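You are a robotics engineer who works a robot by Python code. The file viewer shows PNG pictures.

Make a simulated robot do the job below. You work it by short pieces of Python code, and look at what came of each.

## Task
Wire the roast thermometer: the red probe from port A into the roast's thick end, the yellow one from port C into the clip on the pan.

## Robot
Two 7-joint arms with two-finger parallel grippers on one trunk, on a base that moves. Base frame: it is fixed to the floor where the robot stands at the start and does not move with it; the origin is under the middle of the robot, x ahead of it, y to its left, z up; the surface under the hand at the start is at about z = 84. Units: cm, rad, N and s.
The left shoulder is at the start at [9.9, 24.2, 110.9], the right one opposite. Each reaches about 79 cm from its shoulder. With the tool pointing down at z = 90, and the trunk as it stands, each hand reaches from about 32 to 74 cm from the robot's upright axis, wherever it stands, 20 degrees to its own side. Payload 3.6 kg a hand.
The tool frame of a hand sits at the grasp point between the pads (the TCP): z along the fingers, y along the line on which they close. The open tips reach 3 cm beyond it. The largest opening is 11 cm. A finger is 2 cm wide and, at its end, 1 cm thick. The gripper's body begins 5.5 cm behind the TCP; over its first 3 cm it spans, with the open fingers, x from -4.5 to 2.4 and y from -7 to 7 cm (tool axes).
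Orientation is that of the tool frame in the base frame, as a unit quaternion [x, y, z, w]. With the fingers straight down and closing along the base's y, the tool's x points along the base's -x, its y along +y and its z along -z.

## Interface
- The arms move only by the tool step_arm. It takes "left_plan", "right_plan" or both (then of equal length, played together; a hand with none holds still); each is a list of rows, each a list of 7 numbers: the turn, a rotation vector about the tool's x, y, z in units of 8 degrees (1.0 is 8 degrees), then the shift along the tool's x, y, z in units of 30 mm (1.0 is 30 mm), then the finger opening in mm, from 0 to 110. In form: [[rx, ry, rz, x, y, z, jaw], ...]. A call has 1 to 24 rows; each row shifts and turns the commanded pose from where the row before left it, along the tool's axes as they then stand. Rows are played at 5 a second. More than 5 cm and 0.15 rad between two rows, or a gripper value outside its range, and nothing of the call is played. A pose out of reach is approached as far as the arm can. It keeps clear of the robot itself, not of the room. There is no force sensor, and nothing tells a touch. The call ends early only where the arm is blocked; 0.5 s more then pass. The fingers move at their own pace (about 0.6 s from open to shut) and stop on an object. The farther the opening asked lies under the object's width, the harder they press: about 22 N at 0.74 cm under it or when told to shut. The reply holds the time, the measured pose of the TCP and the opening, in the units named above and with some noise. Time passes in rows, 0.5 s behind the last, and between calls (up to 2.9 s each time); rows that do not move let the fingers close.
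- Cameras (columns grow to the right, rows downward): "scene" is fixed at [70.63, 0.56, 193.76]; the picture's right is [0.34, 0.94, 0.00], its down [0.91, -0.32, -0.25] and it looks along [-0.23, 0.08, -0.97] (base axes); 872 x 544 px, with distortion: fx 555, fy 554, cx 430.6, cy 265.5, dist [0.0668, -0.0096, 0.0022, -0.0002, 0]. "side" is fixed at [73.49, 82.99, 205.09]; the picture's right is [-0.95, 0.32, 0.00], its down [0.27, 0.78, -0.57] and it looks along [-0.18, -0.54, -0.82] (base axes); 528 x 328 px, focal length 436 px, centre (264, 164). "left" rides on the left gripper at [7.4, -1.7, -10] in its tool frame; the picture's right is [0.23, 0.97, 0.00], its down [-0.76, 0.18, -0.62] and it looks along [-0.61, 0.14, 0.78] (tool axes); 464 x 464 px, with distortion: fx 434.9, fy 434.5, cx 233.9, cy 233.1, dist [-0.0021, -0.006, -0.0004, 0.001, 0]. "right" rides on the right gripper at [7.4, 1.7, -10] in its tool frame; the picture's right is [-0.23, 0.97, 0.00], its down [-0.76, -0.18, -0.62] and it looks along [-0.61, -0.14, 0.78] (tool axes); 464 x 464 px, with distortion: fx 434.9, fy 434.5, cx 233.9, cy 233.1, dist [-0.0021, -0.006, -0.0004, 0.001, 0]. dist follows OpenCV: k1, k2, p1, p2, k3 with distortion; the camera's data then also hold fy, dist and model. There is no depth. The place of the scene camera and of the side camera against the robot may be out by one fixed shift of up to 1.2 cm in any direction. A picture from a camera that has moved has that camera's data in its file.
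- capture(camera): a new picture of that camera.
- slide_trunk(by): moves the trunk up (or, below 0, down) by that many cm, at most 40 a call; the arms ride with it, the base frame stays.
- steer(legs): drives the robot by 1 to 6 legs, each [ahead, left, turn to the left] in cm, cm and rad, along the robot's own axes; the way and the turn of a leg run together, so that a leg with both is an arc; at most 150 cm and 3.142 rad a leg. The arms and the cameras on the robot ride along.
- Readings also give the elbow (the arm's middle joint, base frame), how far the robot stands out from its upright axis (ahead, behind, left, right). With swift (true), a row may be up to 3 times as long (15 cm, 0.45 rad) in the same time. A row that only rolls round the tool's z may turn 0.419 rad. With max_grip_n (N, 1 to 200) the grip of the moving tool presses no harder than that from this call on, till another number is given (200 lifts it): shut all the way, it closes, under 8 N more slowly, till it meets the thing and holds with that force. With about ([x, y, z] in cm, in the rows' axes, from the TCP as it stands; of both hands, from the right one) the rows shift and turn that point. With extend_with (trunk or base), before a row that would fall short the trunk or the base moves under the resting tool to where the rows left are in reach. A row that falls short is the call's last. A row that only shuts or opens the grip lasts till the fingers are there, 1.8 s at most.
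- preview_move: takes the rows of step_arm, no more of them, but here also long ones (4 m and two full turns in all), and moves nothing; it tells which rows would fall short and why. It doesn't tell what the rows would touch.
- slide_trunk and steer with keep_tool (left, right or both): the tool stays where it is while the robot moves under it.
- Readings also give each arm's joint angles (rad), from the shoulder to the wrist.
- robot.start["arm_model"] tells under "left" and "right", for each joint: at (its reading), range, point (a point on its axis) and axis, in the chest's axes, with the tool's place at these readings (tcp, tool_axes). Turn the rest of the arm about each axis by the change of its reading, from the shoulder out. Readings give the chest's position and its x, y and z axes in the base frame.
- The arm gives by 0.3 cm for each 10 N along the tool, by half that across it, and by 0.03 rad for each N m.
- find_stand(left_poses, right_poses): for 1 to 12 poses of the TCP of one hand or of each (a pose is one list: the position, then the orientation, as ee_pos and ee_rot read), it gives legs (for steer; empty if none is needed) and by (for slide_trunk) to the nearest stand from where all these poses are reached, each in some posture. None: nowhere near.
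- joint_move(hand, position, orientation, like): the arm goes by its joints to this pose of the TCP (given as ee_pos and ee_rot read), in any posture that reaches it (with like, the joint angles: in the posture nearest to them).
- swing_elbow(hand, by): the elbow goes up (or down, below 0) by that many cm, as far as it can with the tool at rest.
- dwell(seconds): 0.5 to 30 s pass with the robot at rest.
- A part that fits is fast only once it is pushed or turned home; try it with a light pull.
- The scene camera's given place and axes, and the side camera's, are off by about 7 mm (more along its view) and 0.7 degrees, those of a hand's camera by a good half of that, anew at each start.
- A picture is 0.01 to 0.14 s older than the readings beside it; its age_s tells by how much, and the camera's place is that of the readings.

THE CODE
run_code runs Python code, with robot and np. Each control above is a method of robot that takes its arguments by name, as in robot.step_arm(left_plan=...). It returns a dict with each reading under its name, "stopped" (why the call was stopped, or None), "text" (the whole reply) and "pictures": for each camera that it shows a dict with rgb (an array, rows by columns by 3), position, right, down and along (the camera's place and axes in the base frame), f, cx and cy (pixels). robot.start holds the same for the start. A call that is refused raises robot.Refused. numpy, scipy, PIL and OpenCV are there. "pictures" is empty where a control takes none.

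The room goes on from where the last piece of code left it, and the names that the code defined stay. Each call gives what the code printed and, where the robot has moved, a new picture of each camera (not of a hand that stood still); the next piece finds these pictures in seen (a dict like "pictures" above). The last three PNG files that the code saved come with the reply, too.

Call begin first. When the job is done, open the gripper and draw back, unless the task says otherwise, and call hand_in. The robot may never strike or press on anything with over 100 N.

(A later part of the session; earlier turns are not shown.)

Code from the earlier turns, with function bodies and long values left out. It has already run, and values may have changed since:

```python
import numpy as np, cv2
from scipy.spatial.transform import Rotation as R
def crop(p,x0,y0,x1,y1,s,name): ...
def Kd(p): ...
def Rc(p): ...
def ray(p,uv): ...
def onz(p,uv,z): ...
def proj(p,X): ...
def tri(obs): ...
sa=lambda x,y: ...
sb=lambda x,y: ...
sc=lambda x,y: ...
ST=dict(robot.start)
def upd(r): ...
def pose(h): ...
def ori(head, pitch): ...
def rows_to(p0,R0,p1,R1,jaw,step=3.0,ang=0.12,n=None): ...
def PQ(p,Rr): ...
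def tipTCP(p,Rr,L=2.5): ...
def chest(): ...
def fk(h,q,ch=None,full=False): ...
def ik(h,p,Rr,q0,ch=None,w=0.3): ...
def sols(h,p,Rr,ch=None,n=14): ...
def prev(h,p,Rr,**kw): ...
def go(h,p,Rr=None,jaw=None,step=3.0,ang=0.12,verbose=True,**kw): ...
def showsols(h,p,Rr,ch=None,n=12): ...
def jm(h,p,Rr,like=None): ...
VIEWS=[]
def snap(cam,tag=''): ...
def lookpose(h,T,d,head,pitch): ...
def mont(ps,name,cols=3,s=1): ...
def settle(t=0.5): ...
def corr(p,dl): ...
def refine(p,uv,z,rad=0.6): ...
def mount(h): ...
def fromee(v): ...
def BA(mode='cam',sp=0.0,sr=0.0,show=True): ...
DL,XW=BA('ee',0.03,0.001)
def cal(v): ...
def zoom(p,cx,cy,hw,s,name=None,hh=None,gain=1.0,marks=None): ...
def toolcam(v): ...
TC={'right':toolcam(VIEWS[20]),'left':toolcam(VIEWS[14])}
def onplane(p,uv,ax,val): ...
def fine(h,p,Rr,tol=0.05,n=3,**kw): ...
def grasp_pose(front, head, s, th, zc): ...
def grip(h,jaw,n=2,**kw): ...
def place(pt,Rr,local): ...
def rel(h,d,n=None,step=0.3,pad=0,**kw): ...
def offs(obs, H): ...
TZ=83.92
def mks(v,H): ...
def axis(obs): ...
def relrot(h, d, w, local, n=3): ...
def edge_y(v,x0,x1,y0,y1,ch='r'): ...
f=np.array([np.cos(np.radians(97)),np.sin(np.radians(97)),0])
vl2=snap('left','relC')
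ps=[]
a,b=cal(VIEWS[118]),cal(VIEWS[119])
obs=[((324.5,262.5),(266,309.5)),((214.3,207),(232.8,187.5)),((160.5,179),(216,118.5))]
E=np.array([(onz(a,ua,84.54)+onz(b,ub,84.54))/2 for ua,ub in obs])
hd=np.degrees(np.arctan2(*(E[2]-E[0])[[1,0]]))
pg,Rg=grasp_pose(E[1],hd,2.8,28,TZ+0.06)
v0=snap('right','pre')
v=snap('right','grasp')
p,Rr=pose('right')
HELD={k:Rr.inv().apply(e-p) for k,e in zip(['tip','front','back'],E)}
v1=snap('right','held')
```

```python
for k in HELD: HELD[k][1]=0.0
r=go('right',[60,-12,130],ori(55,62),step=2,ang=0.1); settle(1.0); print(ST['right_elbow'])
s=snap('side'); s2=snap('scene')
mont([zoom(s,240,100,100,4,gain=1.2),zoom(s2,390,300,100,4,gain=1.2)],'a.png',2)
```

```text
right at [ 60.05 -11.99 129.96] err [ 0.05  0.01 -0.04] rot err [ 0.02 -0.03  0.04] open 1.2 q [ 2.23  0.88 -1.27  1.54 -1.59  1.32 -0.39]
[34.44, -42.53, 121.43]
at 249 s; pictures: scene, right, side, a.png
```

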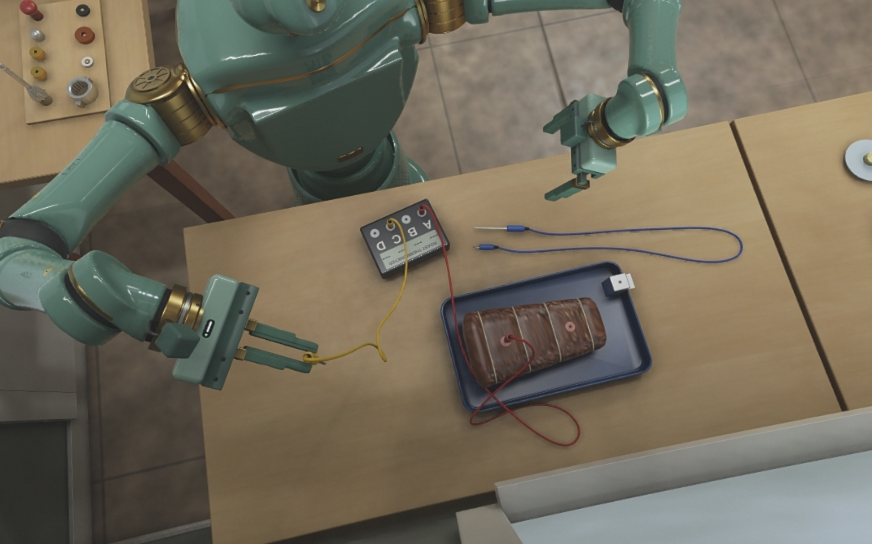

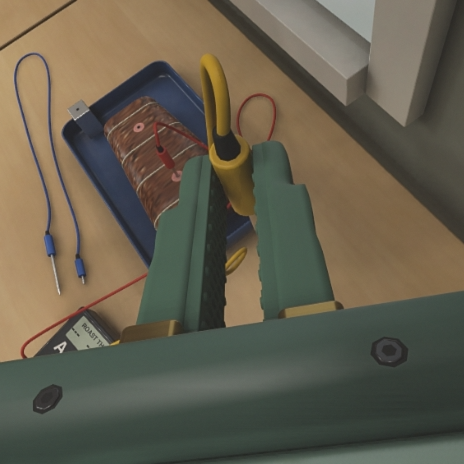

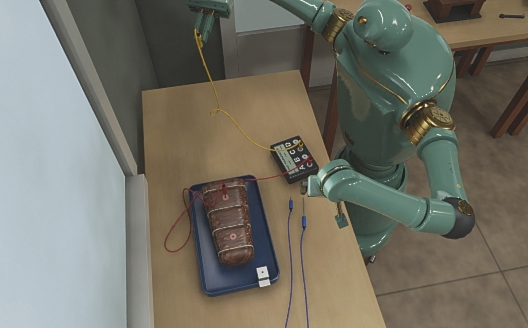

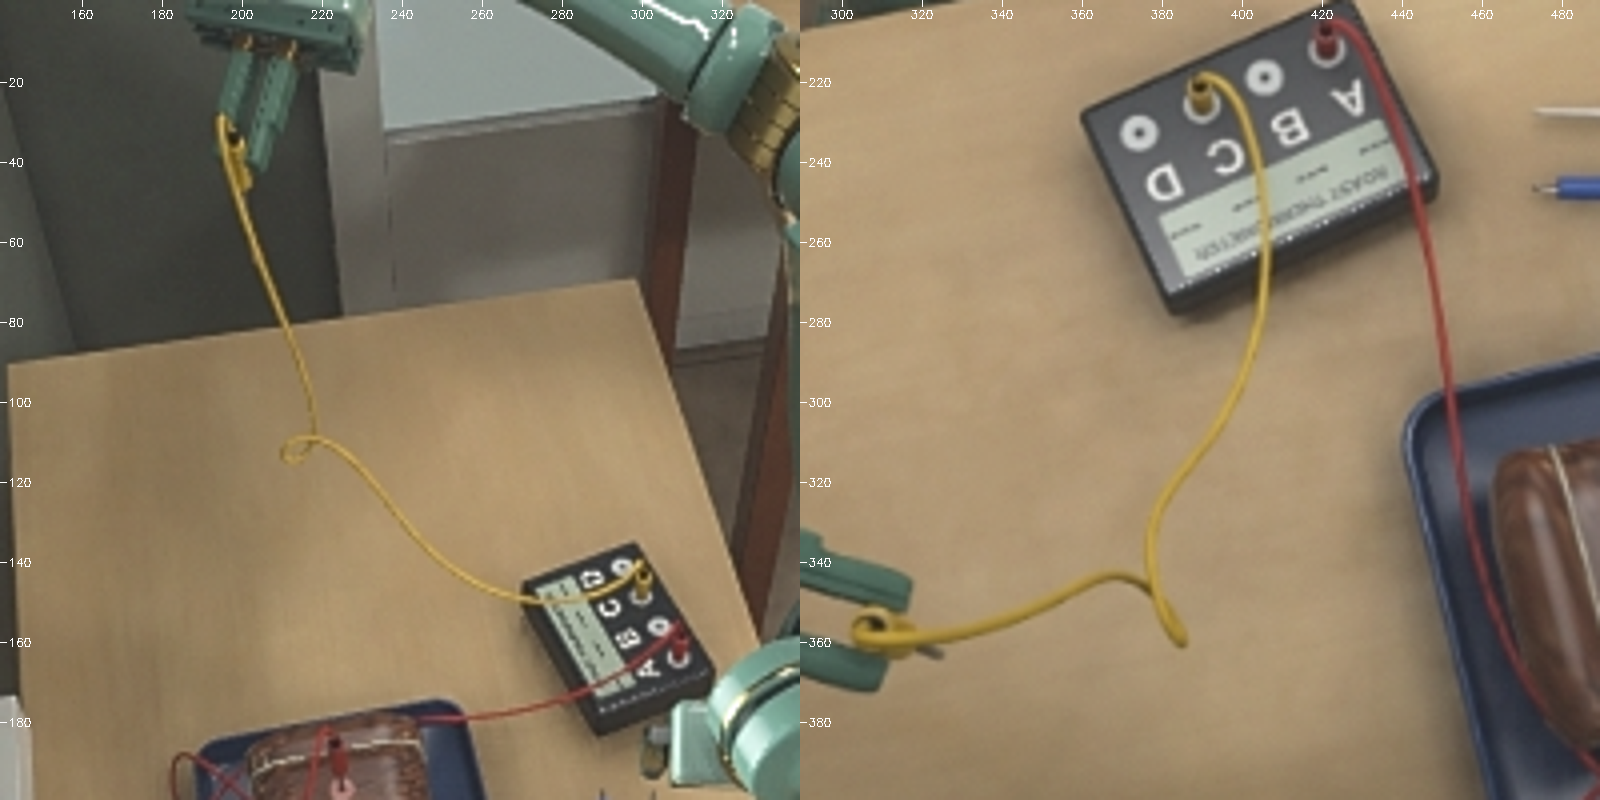

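```python
r=go('right',[58,4,129],ori(50,62),step=1.5,ang=0.1)
r=upd(robot.steer(legs=[[3.0,19.5,0.0],[0,0,0.05]],keep_tool='right')); print(ST['robot x, y, heading'],ST['right_ee_pos'],ST['left_ee_pos'],ST['right_joint angles'],ST['right_elbow'])
r=go('right',[55,20,124],ori(45,62),step=1.5,ang=0.1); settle(1.0)
s=snap('side'); s2=snap('scene')
mont([zoom(s,250,170,100,4,gain=1.2),zoom(s2,460,270,100,4,gain=1.2)],'a.png',2)
```

```text
right at [ 57.85   3.92 129.19] err [-0.15 -0.08  0.19] rot err [ 0.4  -0.18  0.27] open 1.2 q [ 2.3   0.55 -1.38  1.61 -1.88  1.17  0.18]
[0.37, 19.31, 0.167] [57.86, 3.84, 129.07] [39.76, 55.49, 109.45] [2.297, 1.103, -1.299, 1.74, -1.635, 1.349, -0.286] [32.42, -26.25, 119.91]
right at [ 55.01  20.03 124.05] err [0.01 0.03 0.05] rot err [ 0.09 -0.08 -0.13] open 1.2 q [ 2.27  0.79 -1.39  1.98 -2.09  1.23  0.45]
at 261 s; pictures: scene, right, left, side, a.png
```

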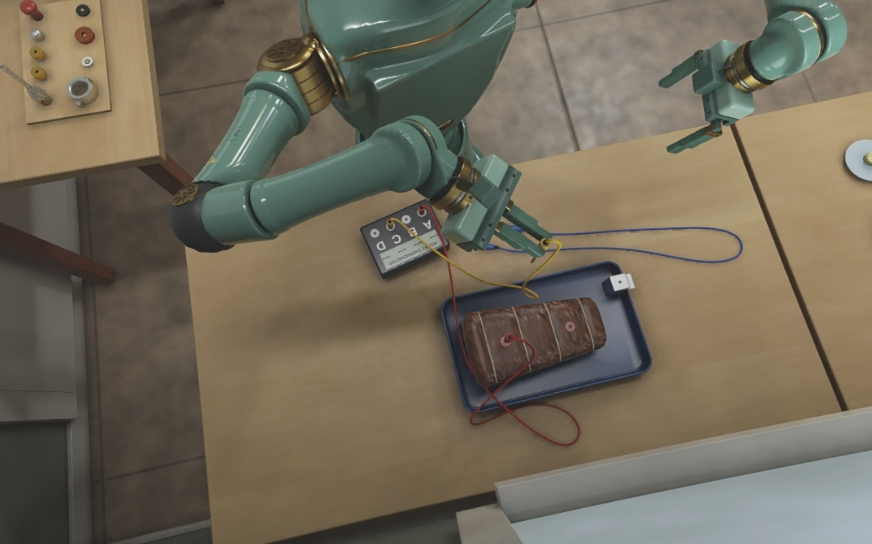

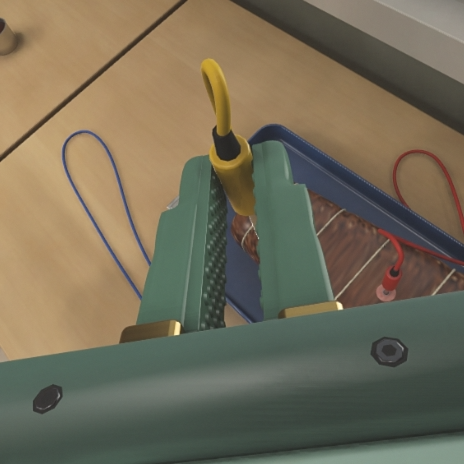

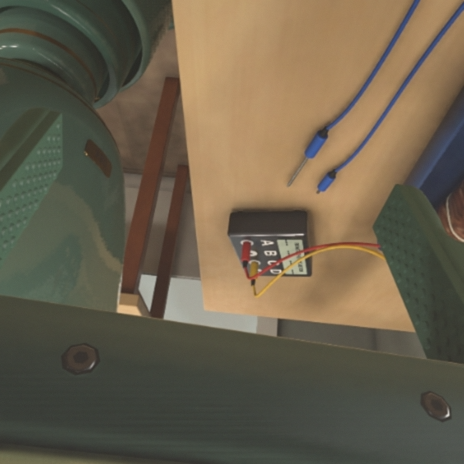

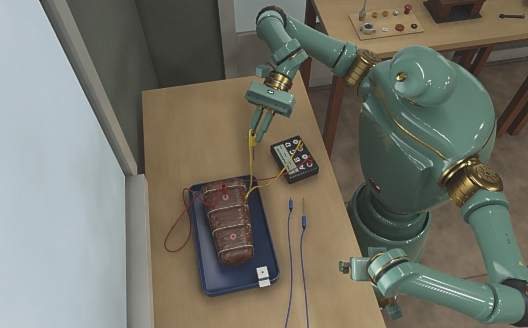

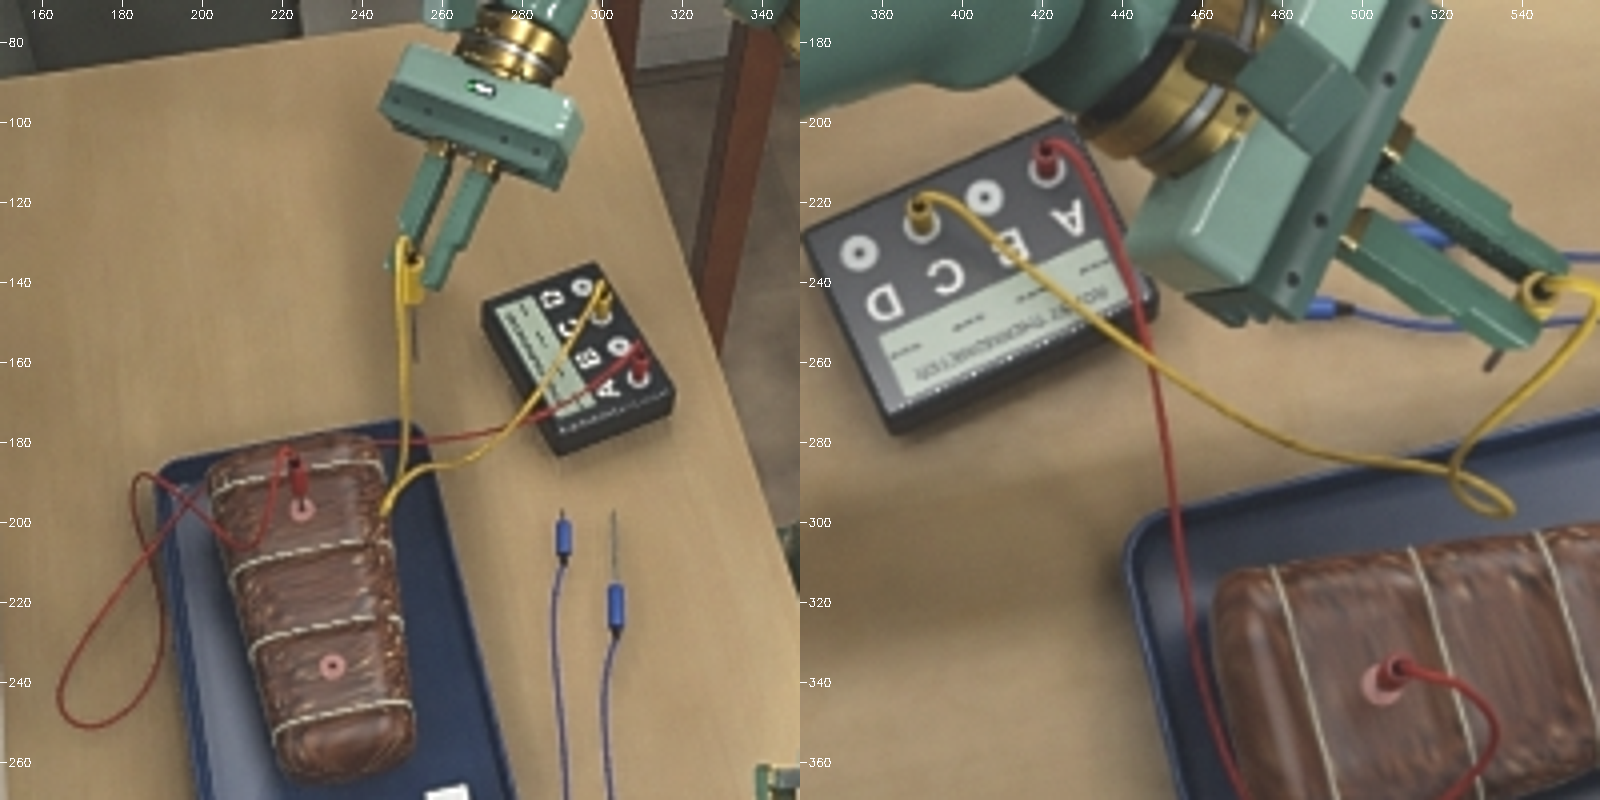

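```python
RK=ori(15,61.6)
pK=place(XW['clip']+[0,0,3],RK,HELD['tip']); print(pK)
q=np.array(ST['right_joint angles'])
for p in ([55,30,118],pK+[-1,-2,6],pK,pK-[0,0,7.5]):
    q,e=ik('right',np.array(p,float),RK,q); print(p,q,round(e,2),fk('right',q,full=True)[2][3])
prev('right',pK+[-1,-2,6],RK)
q0=np.array(ST['left_joint angles'])
for hd,pt,d in [(70,-24,13),(80,-24,13),(100,-24,13),(130,-24,14),(140,-24,15)]:
    p,Rr=lookpose('left',XW['clip']+[0,0,1],d,hd,pt); q,e=ik('left',p,Rr,q0); print(hd,p,q,round(e,2),fk('left',q,full=True)[2][3])
```

```text
[ 58.99  41.37 103.55]
[55, 30, 118] [ 2.39  0.26 -1.68  1.86 -2.59  1.69  1.08] 0.0 [ 40.27  -3.21 128.28]
[ 57.99  39.37 109.55] [ 2.19 -0.03 -1.77  1.54 -2.73  1.6   1.18] 0.0 [ 41.89   6.4  122.68]
[ 58.99  41.37 103.55] [ 2.07 -0.11 -1.84  1.45 -2.82  1.54  1.26] 0.0 [ 42.39   8.79 118.8 ]
[58.99 41.37 96.05] [ 2.03 -0.17 -2.03  1.44 -2.83  1.43  1.49] 0.0 [ 42.11  10.59 116.79]
every row is in reach
70 [63.53 53.29 97.25] [ 1.86  0.17 -1.64  0.19 -1.93  2.24  0.33] 1.64 [ 36.28  53.05 112.91]
80 [61.54 53.5  97.25] [ 1.86  0.38 -1.6   0.58 -1.82  2.06  0.76] 0.0 [ 34.06  59.11 113.01]
100 [57.6  52.86 97.25] [ 1.78  0.7  -1.43  1.21 -1.82  1.79  1.54] 0.0 [ 28.34  67.3  111.23]
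130 [52.01 50.1  97.72] [ 1.66  0.9  -1.27  1.77 -2.02  1.64  2.45] 0.0 [ 23.27  71.42 109.13]
140 [49.99 48.8  98.19] [ 1.62  0.92 -1.2   1.92 -2.15  1.69  2.73] 0.0 [ 22.59  71.8  108.42]
at 261 s; pictures: scene, side
```

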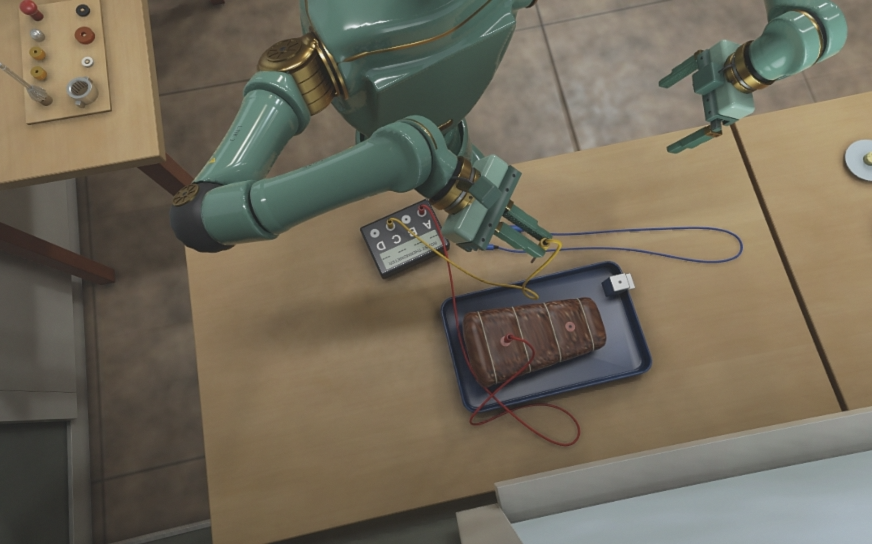

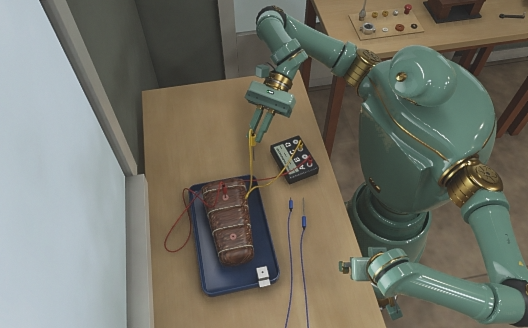

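```python
r=upd(robot.steer(legs=[[1.5,6,0.0]],keep_tool='right')); print(ST['robot x, y, heading'],ST['left_ee_pos'])
RK=ori(25,61.6)
pK=place(XW['clip']+[0,0,3],RK,HELD['tip']); print(pK)
r=go('right',[56,31,118],RK,step=1.5,ang=0.08)
r=go('right',pK+[-1,-2,6],RK,step=1.2,ang=0.08); settle(1.0); print(ST['right_elbow'])
s=snap('side'); s2=snap('scene')
mont([zoom(s,260,215,100,4,gain=1.2),zoom(s2,520,270,130,3,gain=1.2)],'a.png',2)
```

```text
[0.97, 26.2, 0.168] [40.16, 61.51, 109.57]
[ 59.13  40.97 103.55]
right at [ 56.05  30.95 118.  ] err [ 0.05 -0.05  0.  ] rot err [ 0.04 -0.14  0.02] open 1.2 q [ 2.29  0.53 -1.56  2.03 -2.58  1.56  0.92]
right at [ 58.19  38.96 109.58] err [ 0.06 -0.01  0.03] rot err [ 0.08 -0.13  0.17] open 1.2 q [ 2.17  0.28 -1.72  1.86 -2.75  1.46  1.13]
[44.14, 3.18, 121.86]
at 269 s; pictures: scene, right, left, side, a.png
```

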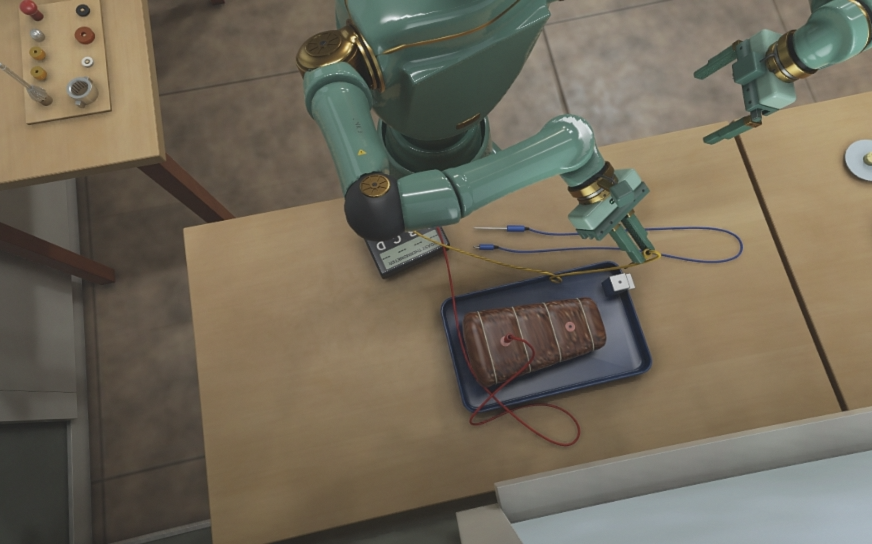

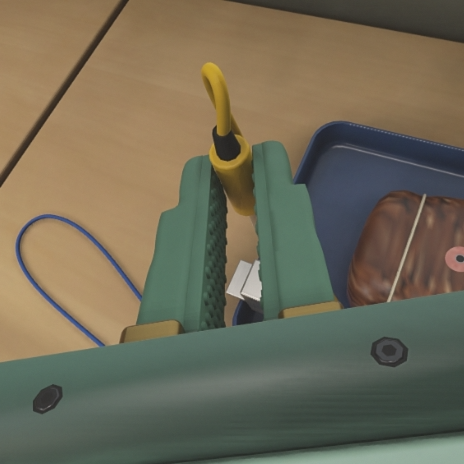

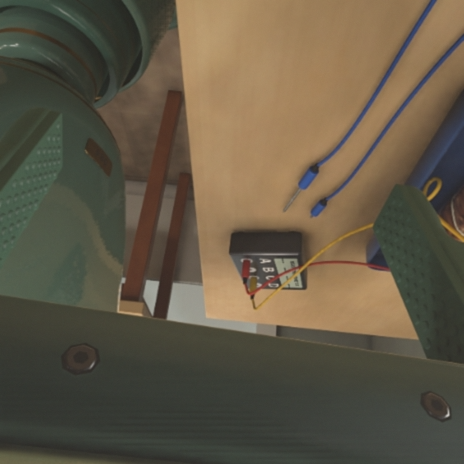

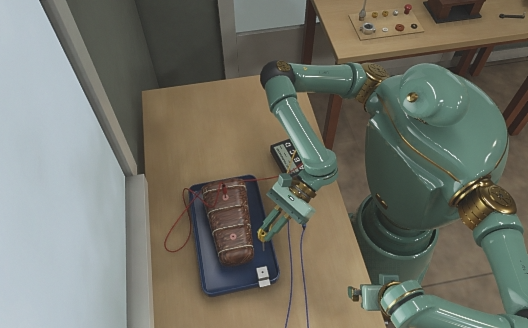

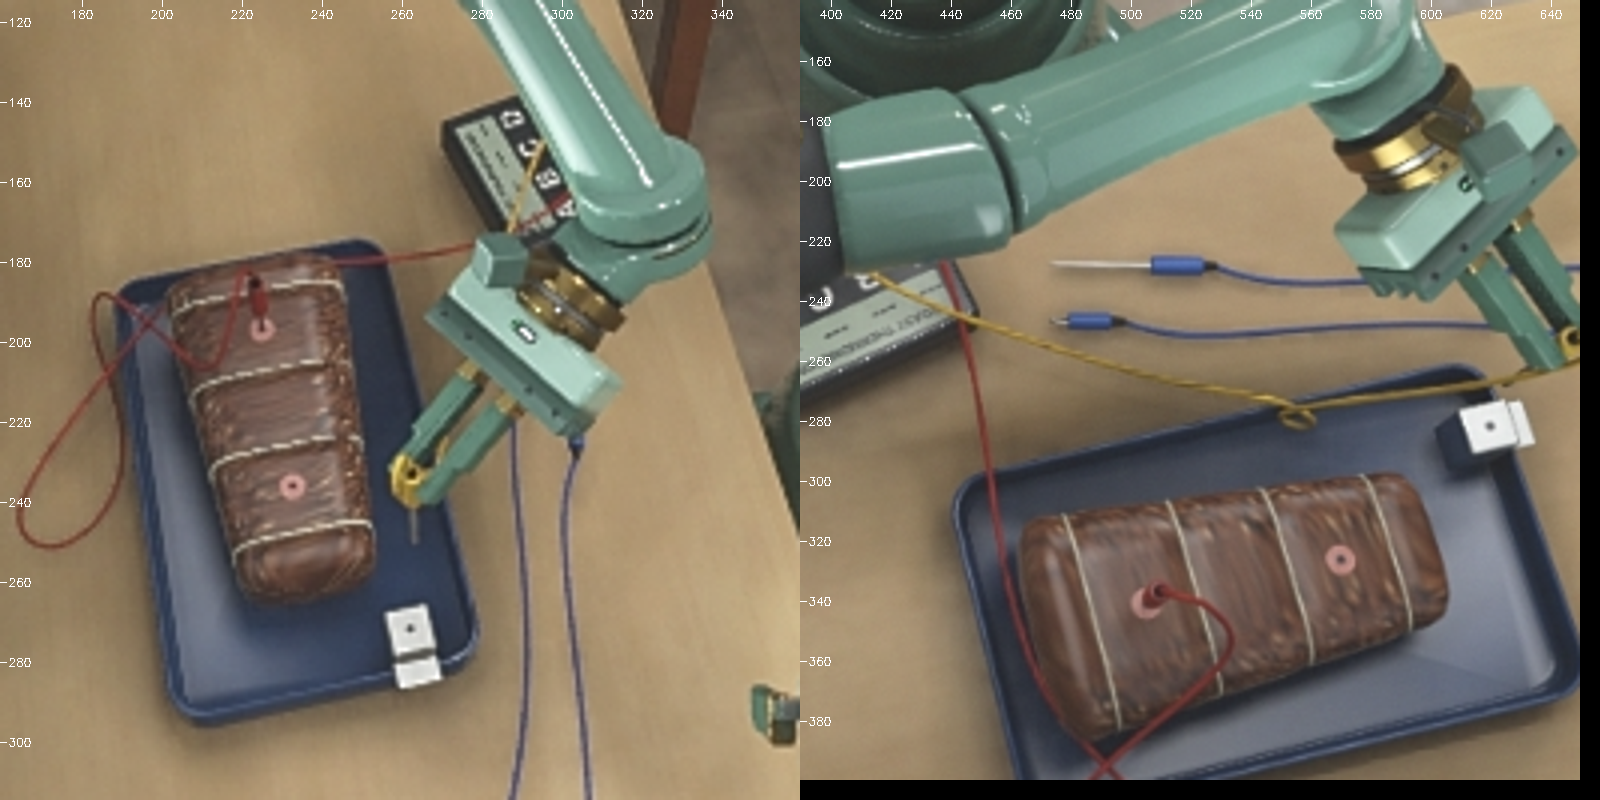

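```python
r=upd(robot.swing_elbow(hand='right',by=4)); print(ST['right_elbow'],ST['right_joint angles'])
r=go('right',pK,RK,step=1.0)
fine('right',place(XW['clip']+[0,0,1.0],RK,HELD['tip']),RK,step=0.7,n=2)
LP1=lookpose('left',XW['clip']+[0,0,1],20,125,-24); LP2=lookpose('left',XW['clip']+[0,0,1],13,75,-24); print(LP1[0],LP2[0])
r=go('left',LP1[0]+[0,4,6],LP1[1]); r=go('left',*LP1); settle(); v1=snap('left','overK'); print(ST['left_elbow'])
r=go('left',[57,59,100],ori(100,-24)); r=go('left',*LP2); settle(); v2=snap('left','overK')
print(mks(v1,XW['clip']),mks(v2,XW['clip']))
mont([zoom(v,233,260,60,6,gain=1.3,marks=mks(v,XW['clip'])) for v in(v1,v2)],'a.png',2)
mont([v1,v2],'b.png',2)
```

```text
[42.02, 4.08, 126.22] [2.335, 0.234, -1.906, 1.862, -2.627, 1.297, 1.325]
right at [ 59.09  41.18 103.54] err [-0.04  0.21 -0.01] rot err [ 0.08 -0.13  0.17] open 1.2 q [ 2.2   0.15 -1.96  1.8  -2.78  1.3   1.41]
right at [ 59.27  40.95 101.43] err [ 0.14 -0.02 -0.12] rot err [-0.07  0.1   0.12] open 1.2 n 2 q [ 2.17  0.14 -2.    1.79 -2.83  1.29  1.46] elbow [44.13, 6.94, 121.51]
[ 49.06  54.68 100.53] [62.54 53.44 97.25]
left at [ 49.34  58.66 106.61] err [ 0.28 -0.02  0.08] rot err [-0.14  0.01  0.07] open 11.01 q [ 1.92  0.98 -1.33  1.76 -1.87  1.81  2.28]
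left at [ 48.97  54.64 100.43] err [-0.09 -0.04 -0.1 ] rot err [0.09 0.02 0.2 ] open 11.01 q [ 1.77  0.96 -1.33  1.9  -1.93  1.65  2.46]
[22.27, 78.78, 111.45]
left at [ 57.06  59.02 100.04] err [0.06 0.02 0.04] rot err [-0.2   0.43 -0.47] open 11.01 q [ 1.85  0.72 -1.45  1.25 -1.79  1.84  1.54]
left at [62.42 53.54 97.33] err [-0.12  0.1   0.08] rot err [ 0.42 -0.52  0.32] open 11.01 q [ 1.86  0.3  -1.61  0.65 -1.78  2.01  0.85]
[[233.01 222.61]
 [232.73 233.36]
 [223.9  324.79]
 [218.73 378.57]] [[232.34 220.63]
 [233.23 233.51]
 [222.57 353.09]
 [215.98 427.4 ]]
at 280 s; pictures: scene, right, left, side, a.png, b.png
```

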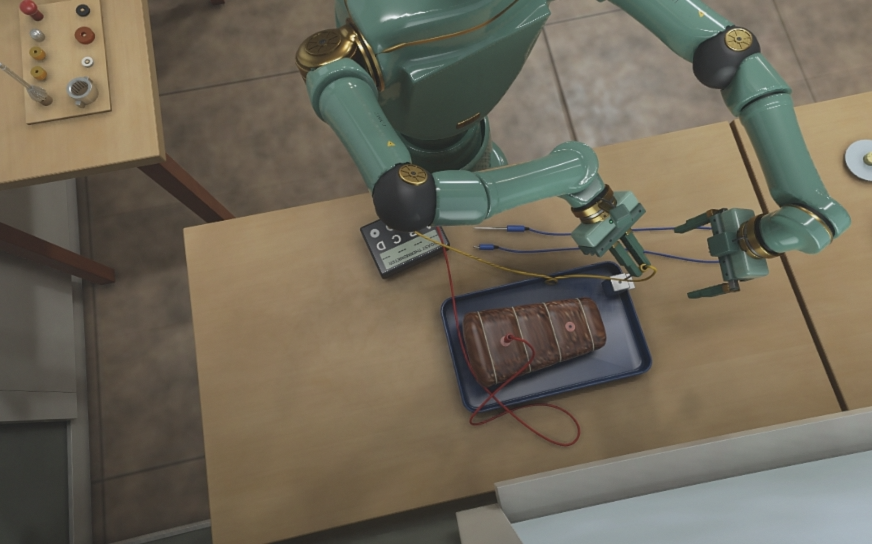

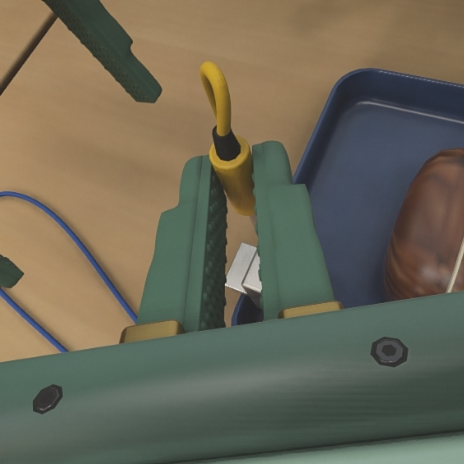

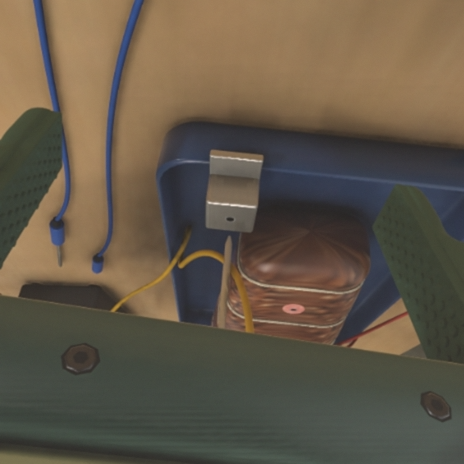

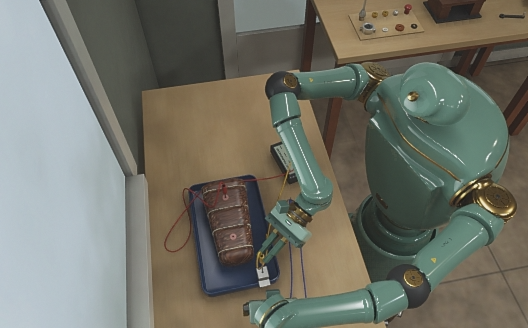

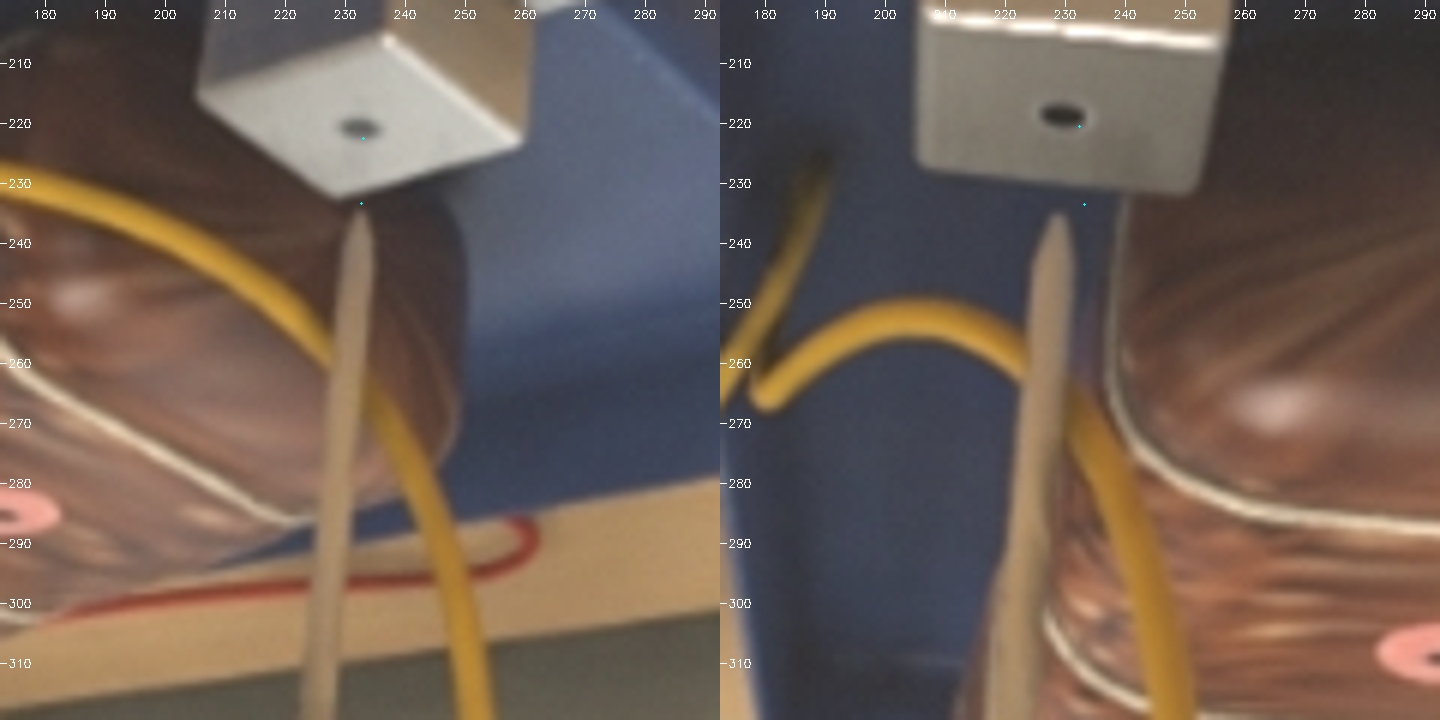

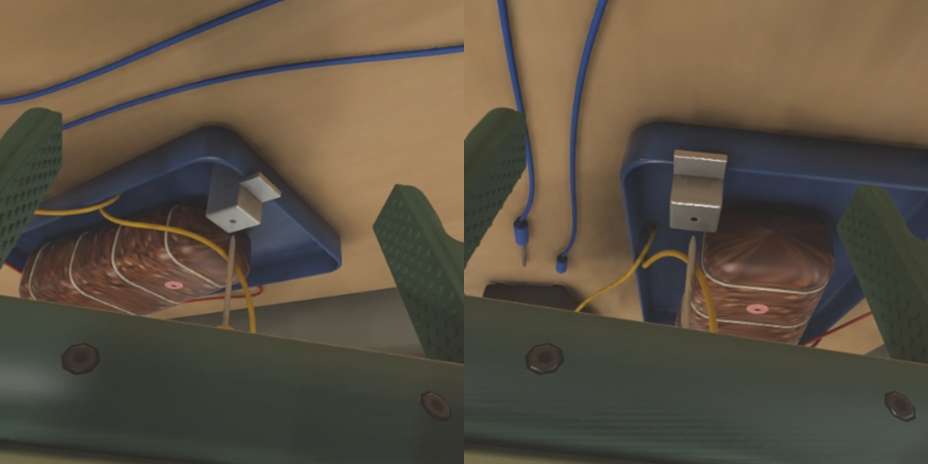

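```python
c1,c2=cal(v1),cal(v2)
d,e=offs([(c1,(232.4,220.9),(232.5,234.5)),(c2,(229.5,218.7),(228.9,234.8))],XW['clip']); print(d,e)
u,dg=axis([(c1,(231.5,250),(225.7,318)),(c2,(227.6,250),(221.3,318))]); print(dg)
q=np.array(ST['right_joint angles']);p,Rr=pose('right')
for hd in (25,35,45):
  for dz in (0,-5.5):
    Rk=ori(hd,61.6); pp=place(XW['clip']+[0,0,1+dz],Rk,HELD['tip'])
    for dq in (0,0.3):
        q1,e1=ik('right',pp,Rk,q+np.array([dq,0,-dq,0,0,0,0])); print(hd,dz,q1,round(e1,2),fk('right',q1,full=True)[2][3])
row=[0,0,0,*[float(x) for x in Rr.inv().apply([0,0,-0.5])/3],0]
print(robot.preview_move(right_plan=[row]*12)['text'])
```

```text
[0.07 0.1  1.16] [ 0.05 -0.15  0.01  0.12]
[0.55 0.82]
25 0 [ 2.17  0.14 -2.    1.8  -2.82  1.29  1.46] 0.0 [ 43.92   7.11 121.52]
25 0 [ 2.28  0.09 -2.11  1.8  -2.75  1.19  1.61] 0.0 [ 42.56   8.49 124.37]
25 -5.5 [ 2.28 -0.04 -2.31  1.78 -2.83  1.11  1.89] 0.0 [ 41.88  12.13 124.03]
25 -5.5 [ 2.28 -0.04 -2.31  1.78 -2.83  1.11  1.89] 0.0 [ 41.88  12.13 124.03]
35 0 [ 2.14  0.25 -1.98  1.83 -2.82  1.08  1.4 ] 0.0 [ 44.4    3.88 120.59]
35 0 [ 2.26  0.19 -2.11  1.83 -2.79  0.98  1.57] 0.0 [ 43.2    5.32 123.69]
35 -5.5 [ 2.3   0.04 -2.32  1.78 -2.83  0.88  1.87] 1.43 [ 42.24   9.7  124.56]
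35 -5.5 [ 2.3   0.04 -2.32  1.78 -2.83  0.88  1.87] 1.43 [ 42.24   9.7  124.56]
45 0 [ 2.13  0.33 -1.98  1.83 -2.76  0.82  1.33] 0.0 [ 44.48   1.26 119.95]
45 0 [ 2.24  0.28 -2.12  1.83 -2.78  0.74  1.53] 0.0 [ 43.52   2.62 122.94]
45 -5.5 [ 1.89  0.36 -1.85  1.78 -2.83  0.88  1.16] 1.17 [ 45.63   0.66 113.26]
45 -5.5 [ 1.89  0.36 -1.85  1.78 -2.83  0.88  1.16] 1.17 [ 45.63   0.66 113.26]
every row is in reach
at 280 s; pictures: scene, side
```

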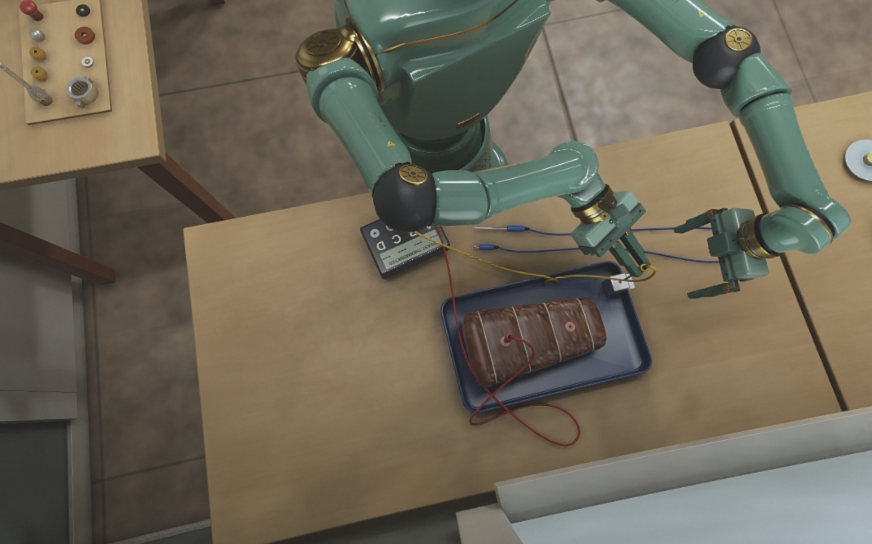

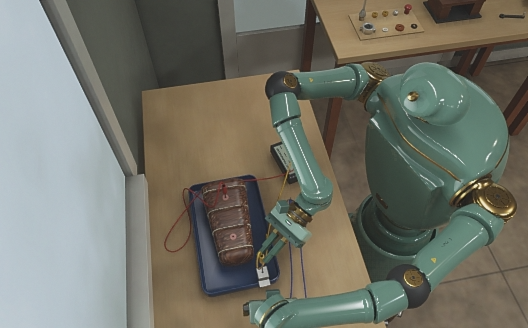

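```python
c0,C0=chest(); b0=np.array(ST['robot x, y, heading'])
def chest_at(x,y,th):
    Rz=R.from_rotvec([0,0,th-b0[2]]).as_matrix(); return np.array([x,y,0])+Rz@(c0-[b0[0],b0[1],0]),Rz@C0
pp=place(XW['clip']+[0,0,-4.5],RK,HELD['tip'])
for bx,by,bt in [(1,26,.168),(-5,26,.168),(-8,30,.168),(-8,36,.168),(-10,36,.3),(-5,20,.3),(1,18,.168),(1,12,.3),(-4,40,0)]:
    ch=chest_at(bx,by,bt); out=[]
    for dq in (0,0.25):
        q1,e1=ik('right',pp,RK,q+np.array([dq,0,-dq,0,0.2,0,0]),ch); print((bx,by,bt),q1,round(e1,2),fk('right',q1,ch,full=True)[2][3])
print('flip'); s=showsols('right',pp,RK,n=14)
```

```text
(1, 26, 0.168) [ 2.28 -0.04 -2.3   1.77 -2.83  1.11  1.88] 0.0 [ 42.    11.94 123.83]
(1, 26, 0.168) [ 2.28 -0.04 -2.3   1.77 -2.83  1.11  1.88] 0.0 [ 42.    11.94 123.83]
(-5, 26, 0.168) [ 2.08  0.08 -2.14  1.55 -2.83  1.04  1.58] 0.0 [ 38.6    8.82 118.48]
(-5, 26, 0.168) [ 2.1   0.07 -2.17  1.55 -2.82  1.02  1.61] 0.0 [ 38.41   9.16 119.02]
(-8, 30, 0.168) [ 2.09  0.18 -2.18  1.56 -2.83  0.93  1.6 ] 0.0 [ 35.91   9.67 118.69]
(-8, 30, 0.168) [ 2.09  0.18 -2.19  1.56 -2.83  0.93  1.6 ] 0.0 [ 35.91   9.67 118.69]
(-8, 36, 0.168) [ 2.2   0.29 -2.31  1.69 -2.83  0.84  1.7 ] 0.99 [ 35.06  11.75 121.51]
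(-8, 36, 0.168) [ 2.2   0.29 -2.31  1.69 -2.83  0.84  1.7 ] 0.99 [ 35.06  11.76 121.51]
(-10, 36, 0.3) [ 2.22  0.51 -2.32  1.75 -2.83  0.87  1.61] 1.52 [ 35.75  10.97 120.93]
(-10, 36, 0.3) [ 2.22  0.51 -2.32  1.75 -2.83  0.87  1.61] 1.52 [ 35.75  10.97 120.93]
(-5, 20, 0.3) [ 2.05  0.11 -2.12  1.52 -2.83  1.15  1.54] 0.0 [ 40.88   8.02 117.65]
(-5, 20, 0.3) [ 2.11  0.07 -2.2   1.52 -2.78  1.09  1.62] 0.0 [ 40.23   8.91 119.19]
(1, 18, 0.168) [ 2.04 -0.14 -2.05  1.46 -2.82  1.23  1.51] 0.0 [ 42.93   7.62 117.16]
(1, 18, 0.168) [ 2.11 -0.18 -2.13  1.46 -2.75  1.17  1.61] 0.0 [ 42.07   8.56 118.94]
(1, 12, 0.3) [ 2.03 -0.15 -2.07  1.37 -2.78  1.27  1.5 ] 0.0 [ 43.88   7.45 116.83]
(1, 12, 0.3) [ 2.1  -0.19 -2.16  1.37 -2.69  1.2   1.6 ] 0.0 [ 42.92   8.3  118.54]
(-4, 40, 0) [ 2.15  0.24 -2.18  1.73 -2.83  0.85  1.59] 1.34 [ 35.19  10.79 120.29]
(-4, 40, 0) [ 2.15  0.24 -2.18  1.73 -2.83  0.85  1.59] 1.34 [ 35.19  10.79 120.29]
flip
   [ 2.28 -0.04 -2.31  1.78 -2.83  1.11  1.89] elbow [ 41.88  12.13 124.03]
   [ 1.36  0.19 -1.29  1.78  2.83  1.66  0.66] elbow [43.31  5.67 98.78]
   [ 2.28 -0.04 -2.31  1.78 -2.83  1.11  1.89] elbow [ 41.88  12.13 124.03]
   [ 2.29 -0.05 -2.32  1.78 -2.83  1.1   1.91] elbow [ 41.69  12.36 124.28]
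   [ 2.21  0.02 -2.23  1.78  0.91 -1.18 -0.73] elbow [ 43.11  10.55 122.15]
   [ 2.37 -0.13 -2.42  1.78  0.89 -1.01 -0.54] elbow [ 39.97  14.42 126.11]
   [ 0.92 -0.07 -0.79  1.78  0.38 -1.69 -2.03] elbow [34.93 11.86 88.66]
   [ 2.13  0.08 -2.13  1.78  0.91 -1.25 -0.81] elbow [ 44.18   9.04 119.89]
   [ 2.08  0.1  -2.08  1.78  0.91 -1.29 -0.85] elbow [ 44.6    8.4  118.74]
   [ 1.23  0.14 -1.15  1.78  2.74  1.69  0.5 ] elbow [41.54  6.73 95.44]
   [ 2.28 -0.04 -2.31  1.78 -2.83  1.11  1.89] elbow [ 41.88  12.13 124.03]
   [ 1.49  0.22 -1.43  1.78  0.75 -1.62 -1.35] elbow [ 44.6    5.11 102.29]
   [ 2.2   0.03 -2.21  1.78  0.91 -1.19 -0.75] elbow [ 43.31  10.27 121.77]
   [ 2.28 -0.04 -2.31  1.78 -2.83  1.11  1.89] elbow [ 41.88  12.13 124.03]
at 280 s; pictures: none, as the robot has not moved
```

```python
p,Rr=pose('right')
tipW=XW['clip']+d
HELD['tip']=Rr.inv().apply(tipW-p); HELD['front']=Rr.inv().apply(tipW+7.05*u-p); HELD['back']=Rr.inv().apply(tipW+10.55*u-p); print(HELD)
RK=R.from_rotvec(np.cross(u,[0,0,1]))*Rr
rel('right',[0,0,2],step=0.5)
r=go('left',[54,64,106],ori(100,-24))
r=upd(robot.steer(legs=[[-2.0,-7.6,0.0]],keep_tool='right')); print(ST['robot x, y, heading'],ST['left_ee_pos'],ST['right_ee_pos'],ST['right_joint angles'])
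r=upd(robot.swing_elbow(hand='right',by=3)); print(ST['right_elbow'],ST['right_joint angles'])
fine('right',place(XW['clip']+[0,0,0.6],RK,HELD['tip']),RK,step=0.5,n=2)
LP1=lookpose('left',XW['clip']+[0,0,1.5],21,130,-24); LP2=lookpose('left',XW['clip']+[0,0,1.5],13,82,-24); print(LP1[0],LP2[0])
r=go('left',*LP1); settle(); v1=snap('left','overK'); print(ST['left_elbow'])
r=go('left',[57,59,100],ori(100,-24)); r=go('left',*LP2); settle(); v2=snap('left','overK')
print(mks(v1,XW['clip']),mks(v2,XW['clip']))
mont([zoom(v,233,230,35,10,gain=1.3) for v in(v1,v2)],'a.png',2)
mont([zoom(v,233,265,70,5,gain=1.3) for v in(v1,v2)],'b.png',2)
```

```text
{'tip': array([-7.71, -0.14,  6.98]), 'front': array([-1.47, -0.21,  3.71]), 'back': array([ 1.63, -0.24,  2.09])}
right moved [-0.04  0.2   2.12] asked [0. 0. 2.] rot [0. 0. 0.] at [ 59.24  41.14 103.54] open 1.2
left at [ 53.94  64.15 106.03] err [-0.06  0.15  0.03] rot err [-0.4  -0.25 -0.08] open 11.01 q [ 1.99  0.85 -1.49  1.27 -1.79  2.    1.42]
[0.14, 18.47, 0.169] [53.29, 56.56, 106.01] [59.19, 41.2, 103.58] [2.135, -0.08, -1.932, 1.477, -2.695, 1.244, 1.354]
[40.4, 7.56, 123.37] [2.239, -0.127, -2.054, 1.475, -2.583, 1.134, 1.487]
right at [ 59.12  40.78 101.02] err [0.01 0.08 0.2 ] rot err [-0.14 -0.15  0.04] open 1.2 n 2 q [ 2.19 -0.13 -2.09  1.5  -2.68  1.15  1.55] elbow [41.44, 7.44, 121.85]
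[ 47.33  54.14 101.5 ] [61.14 53.5  97.75]
left at [ 47.43  54.02 101.43] err [ 0.1  -0.12 -0.07] rot err [-0.18 -0.12 -0.1 ] open 11.01 q [ 1.8   1.11 -1.34  1.86 -1.89  1.67  2.35]
[17.21, 72.96, 112.31]
left at [56.85 59.07 99.99] err [-0.15  0.07 -0.01] rot err [-0.02  0.2  -0.09] open 11.01 q [ 1.88  0.74 -1.51  1.02 -1.8   1.93  1.26]
left at [61.12 53.6  97.83] err [-0.02  0.1   0.08] rot err [-0.04 -0.01  0.13] open 11.01 q [ 1.87  0.4  -1.62  0.57 -1.79  2.06  0.77]
[[233.75 215.41]
 [232.56 223.99]
 [223.19 311.23]
 [217.76 361.98]] [[231.56 210.62]
 [229.95 221.67]
 [216.87 338.61]
 [208.89 410.28]]
at 293 s; pictures: scene, right, left, side, a.png, b.png
```

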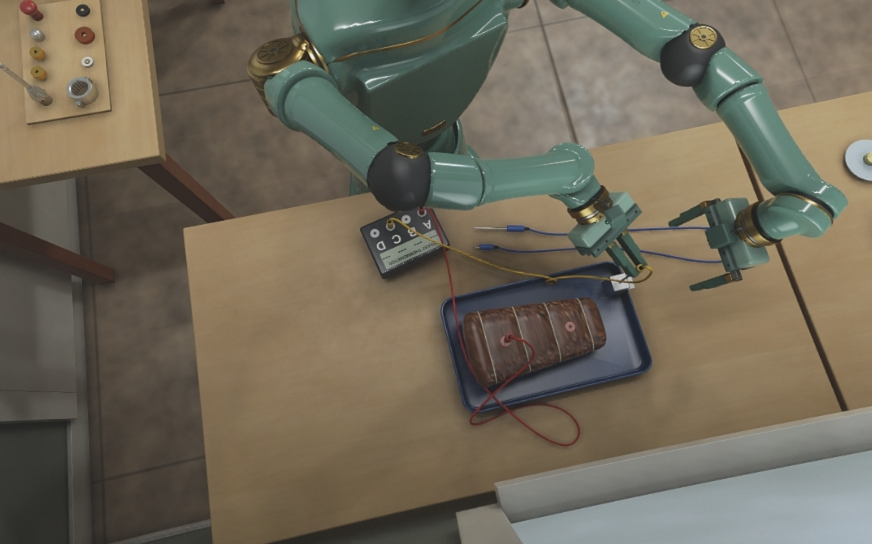

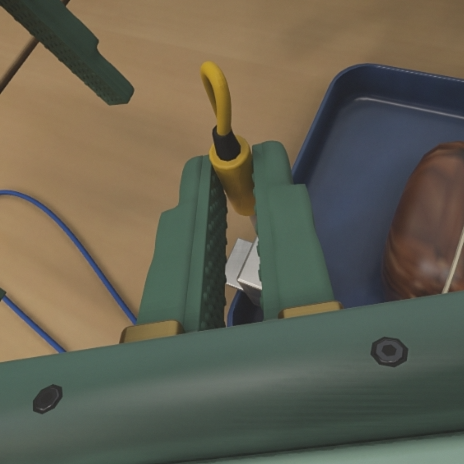

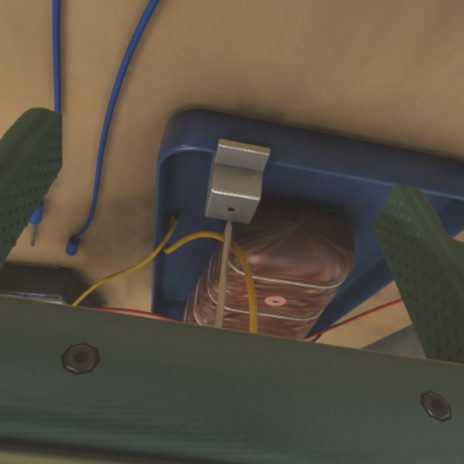

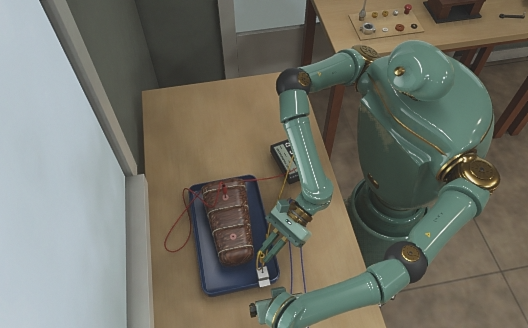

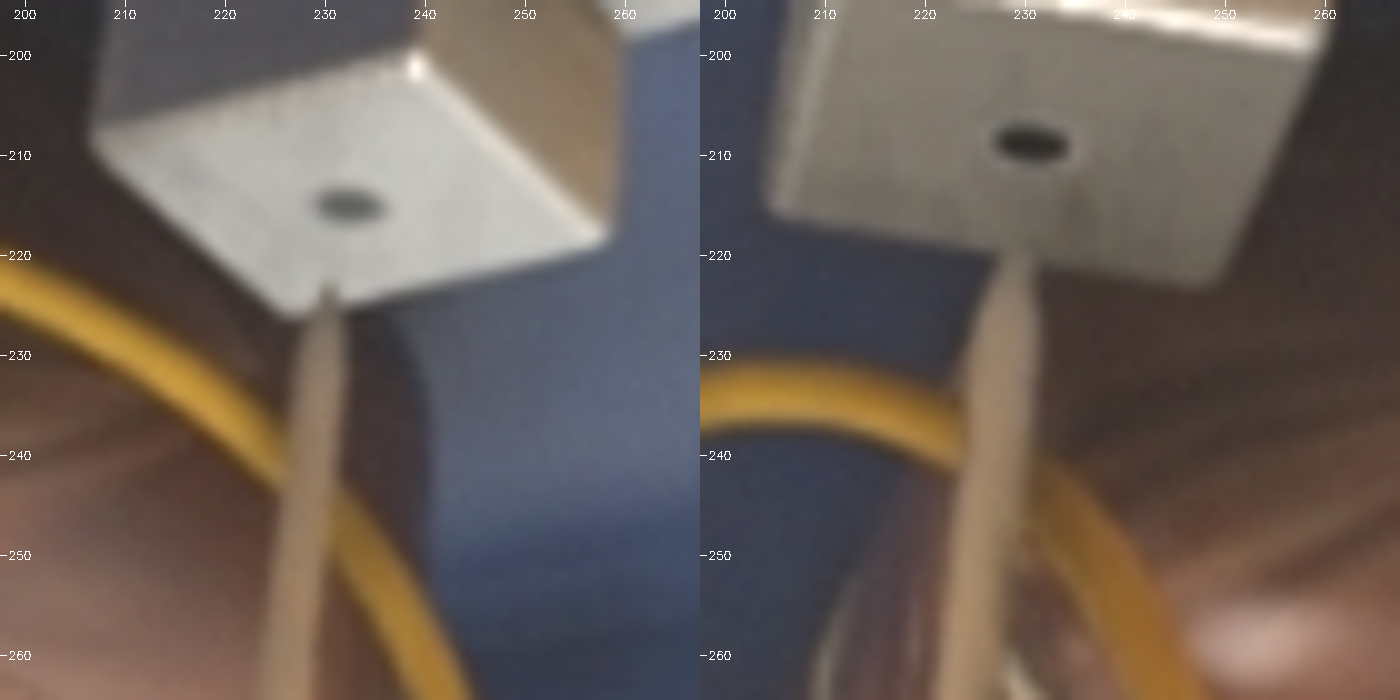

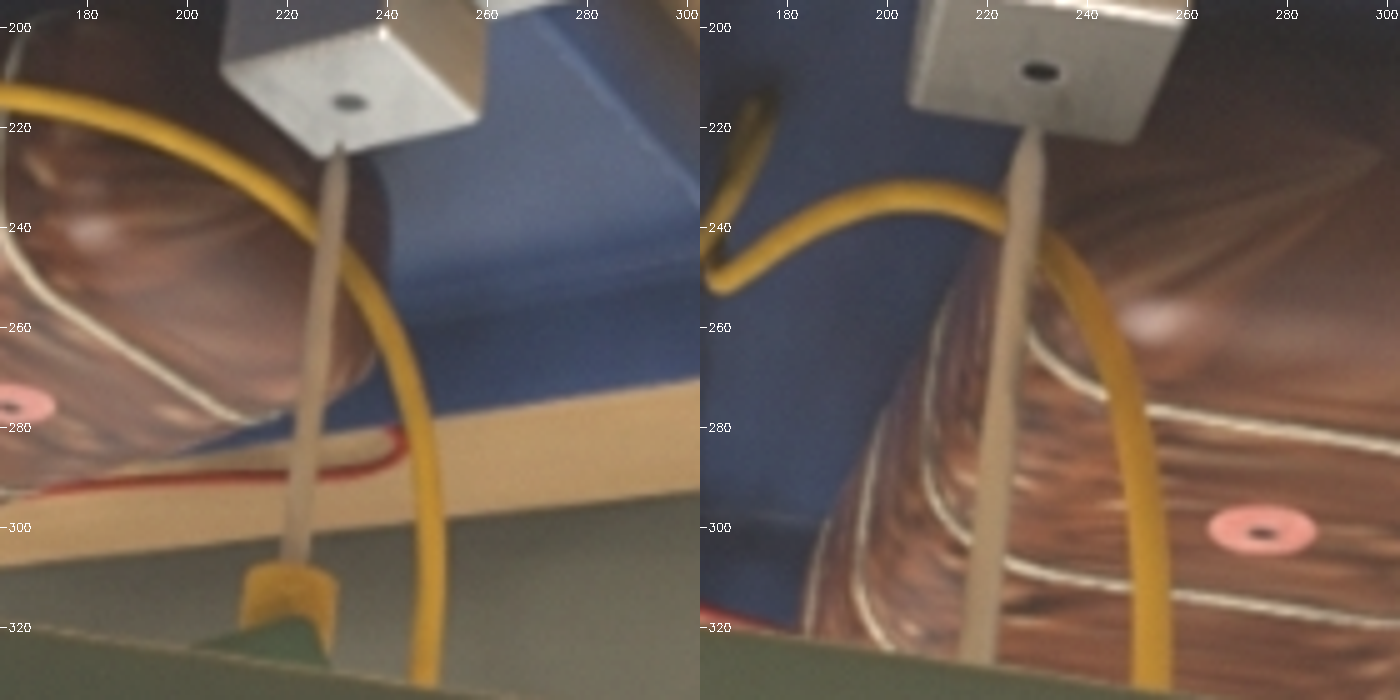

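```python
c1,c2=cal(v1),cal(v2)
d,e=offs([(c1,(232.5,215.1),(230.6,222.6)),(c2,(230.7,208.9),(229.2,218.5))],XW['clip']); print(d,e)
print(axis([(c1,(228.8,240),(221.7,305)),(c2,(227,240),(218.4,320))])[1])
rel('right',[-d[0],-d[1],-0.45],step=0.12); settle(); v2=snap('left','overK')
r=go('left',[57,59,100],ori(100,-24)); r=go('left',*LP1); settle(); v1=snap('left','overK')
mont([zoom(v,233,225,30,11,gain=1.3) for v in(v1,v2)],'a.png',2)
```

```text
[-0.02 -0.09  0.64] [ 0.09 -0.27  0.02  0.22]
[ 0.15 -0.07]
right moved [ 0.1   0.15 -0.44] asked [ 0.02  0.09 -0.45] rot [-0.11  0.04 -0.08] at [ 59.17  40.86 100.56] open 1.2
left at [ 57.11  59.14 100.13] err [0.11 0.14 0.13] rot err [ 0.16 -0.14 -0.18] open 11.01 q [ 1.88  0.74 -1.52  1.02 -1.8   1.92  1.26]
left at [ 47.27  53.84 101.32] err [-0.06 -0.3  -0.18] rot err [-0.05  0.12  0.41] open 11.01 q [ 1.79  1.11 -1.33  1.86 -1.89  1.67  2.37]
at 298 s; pictures: scene, right, left, side, a.png
```

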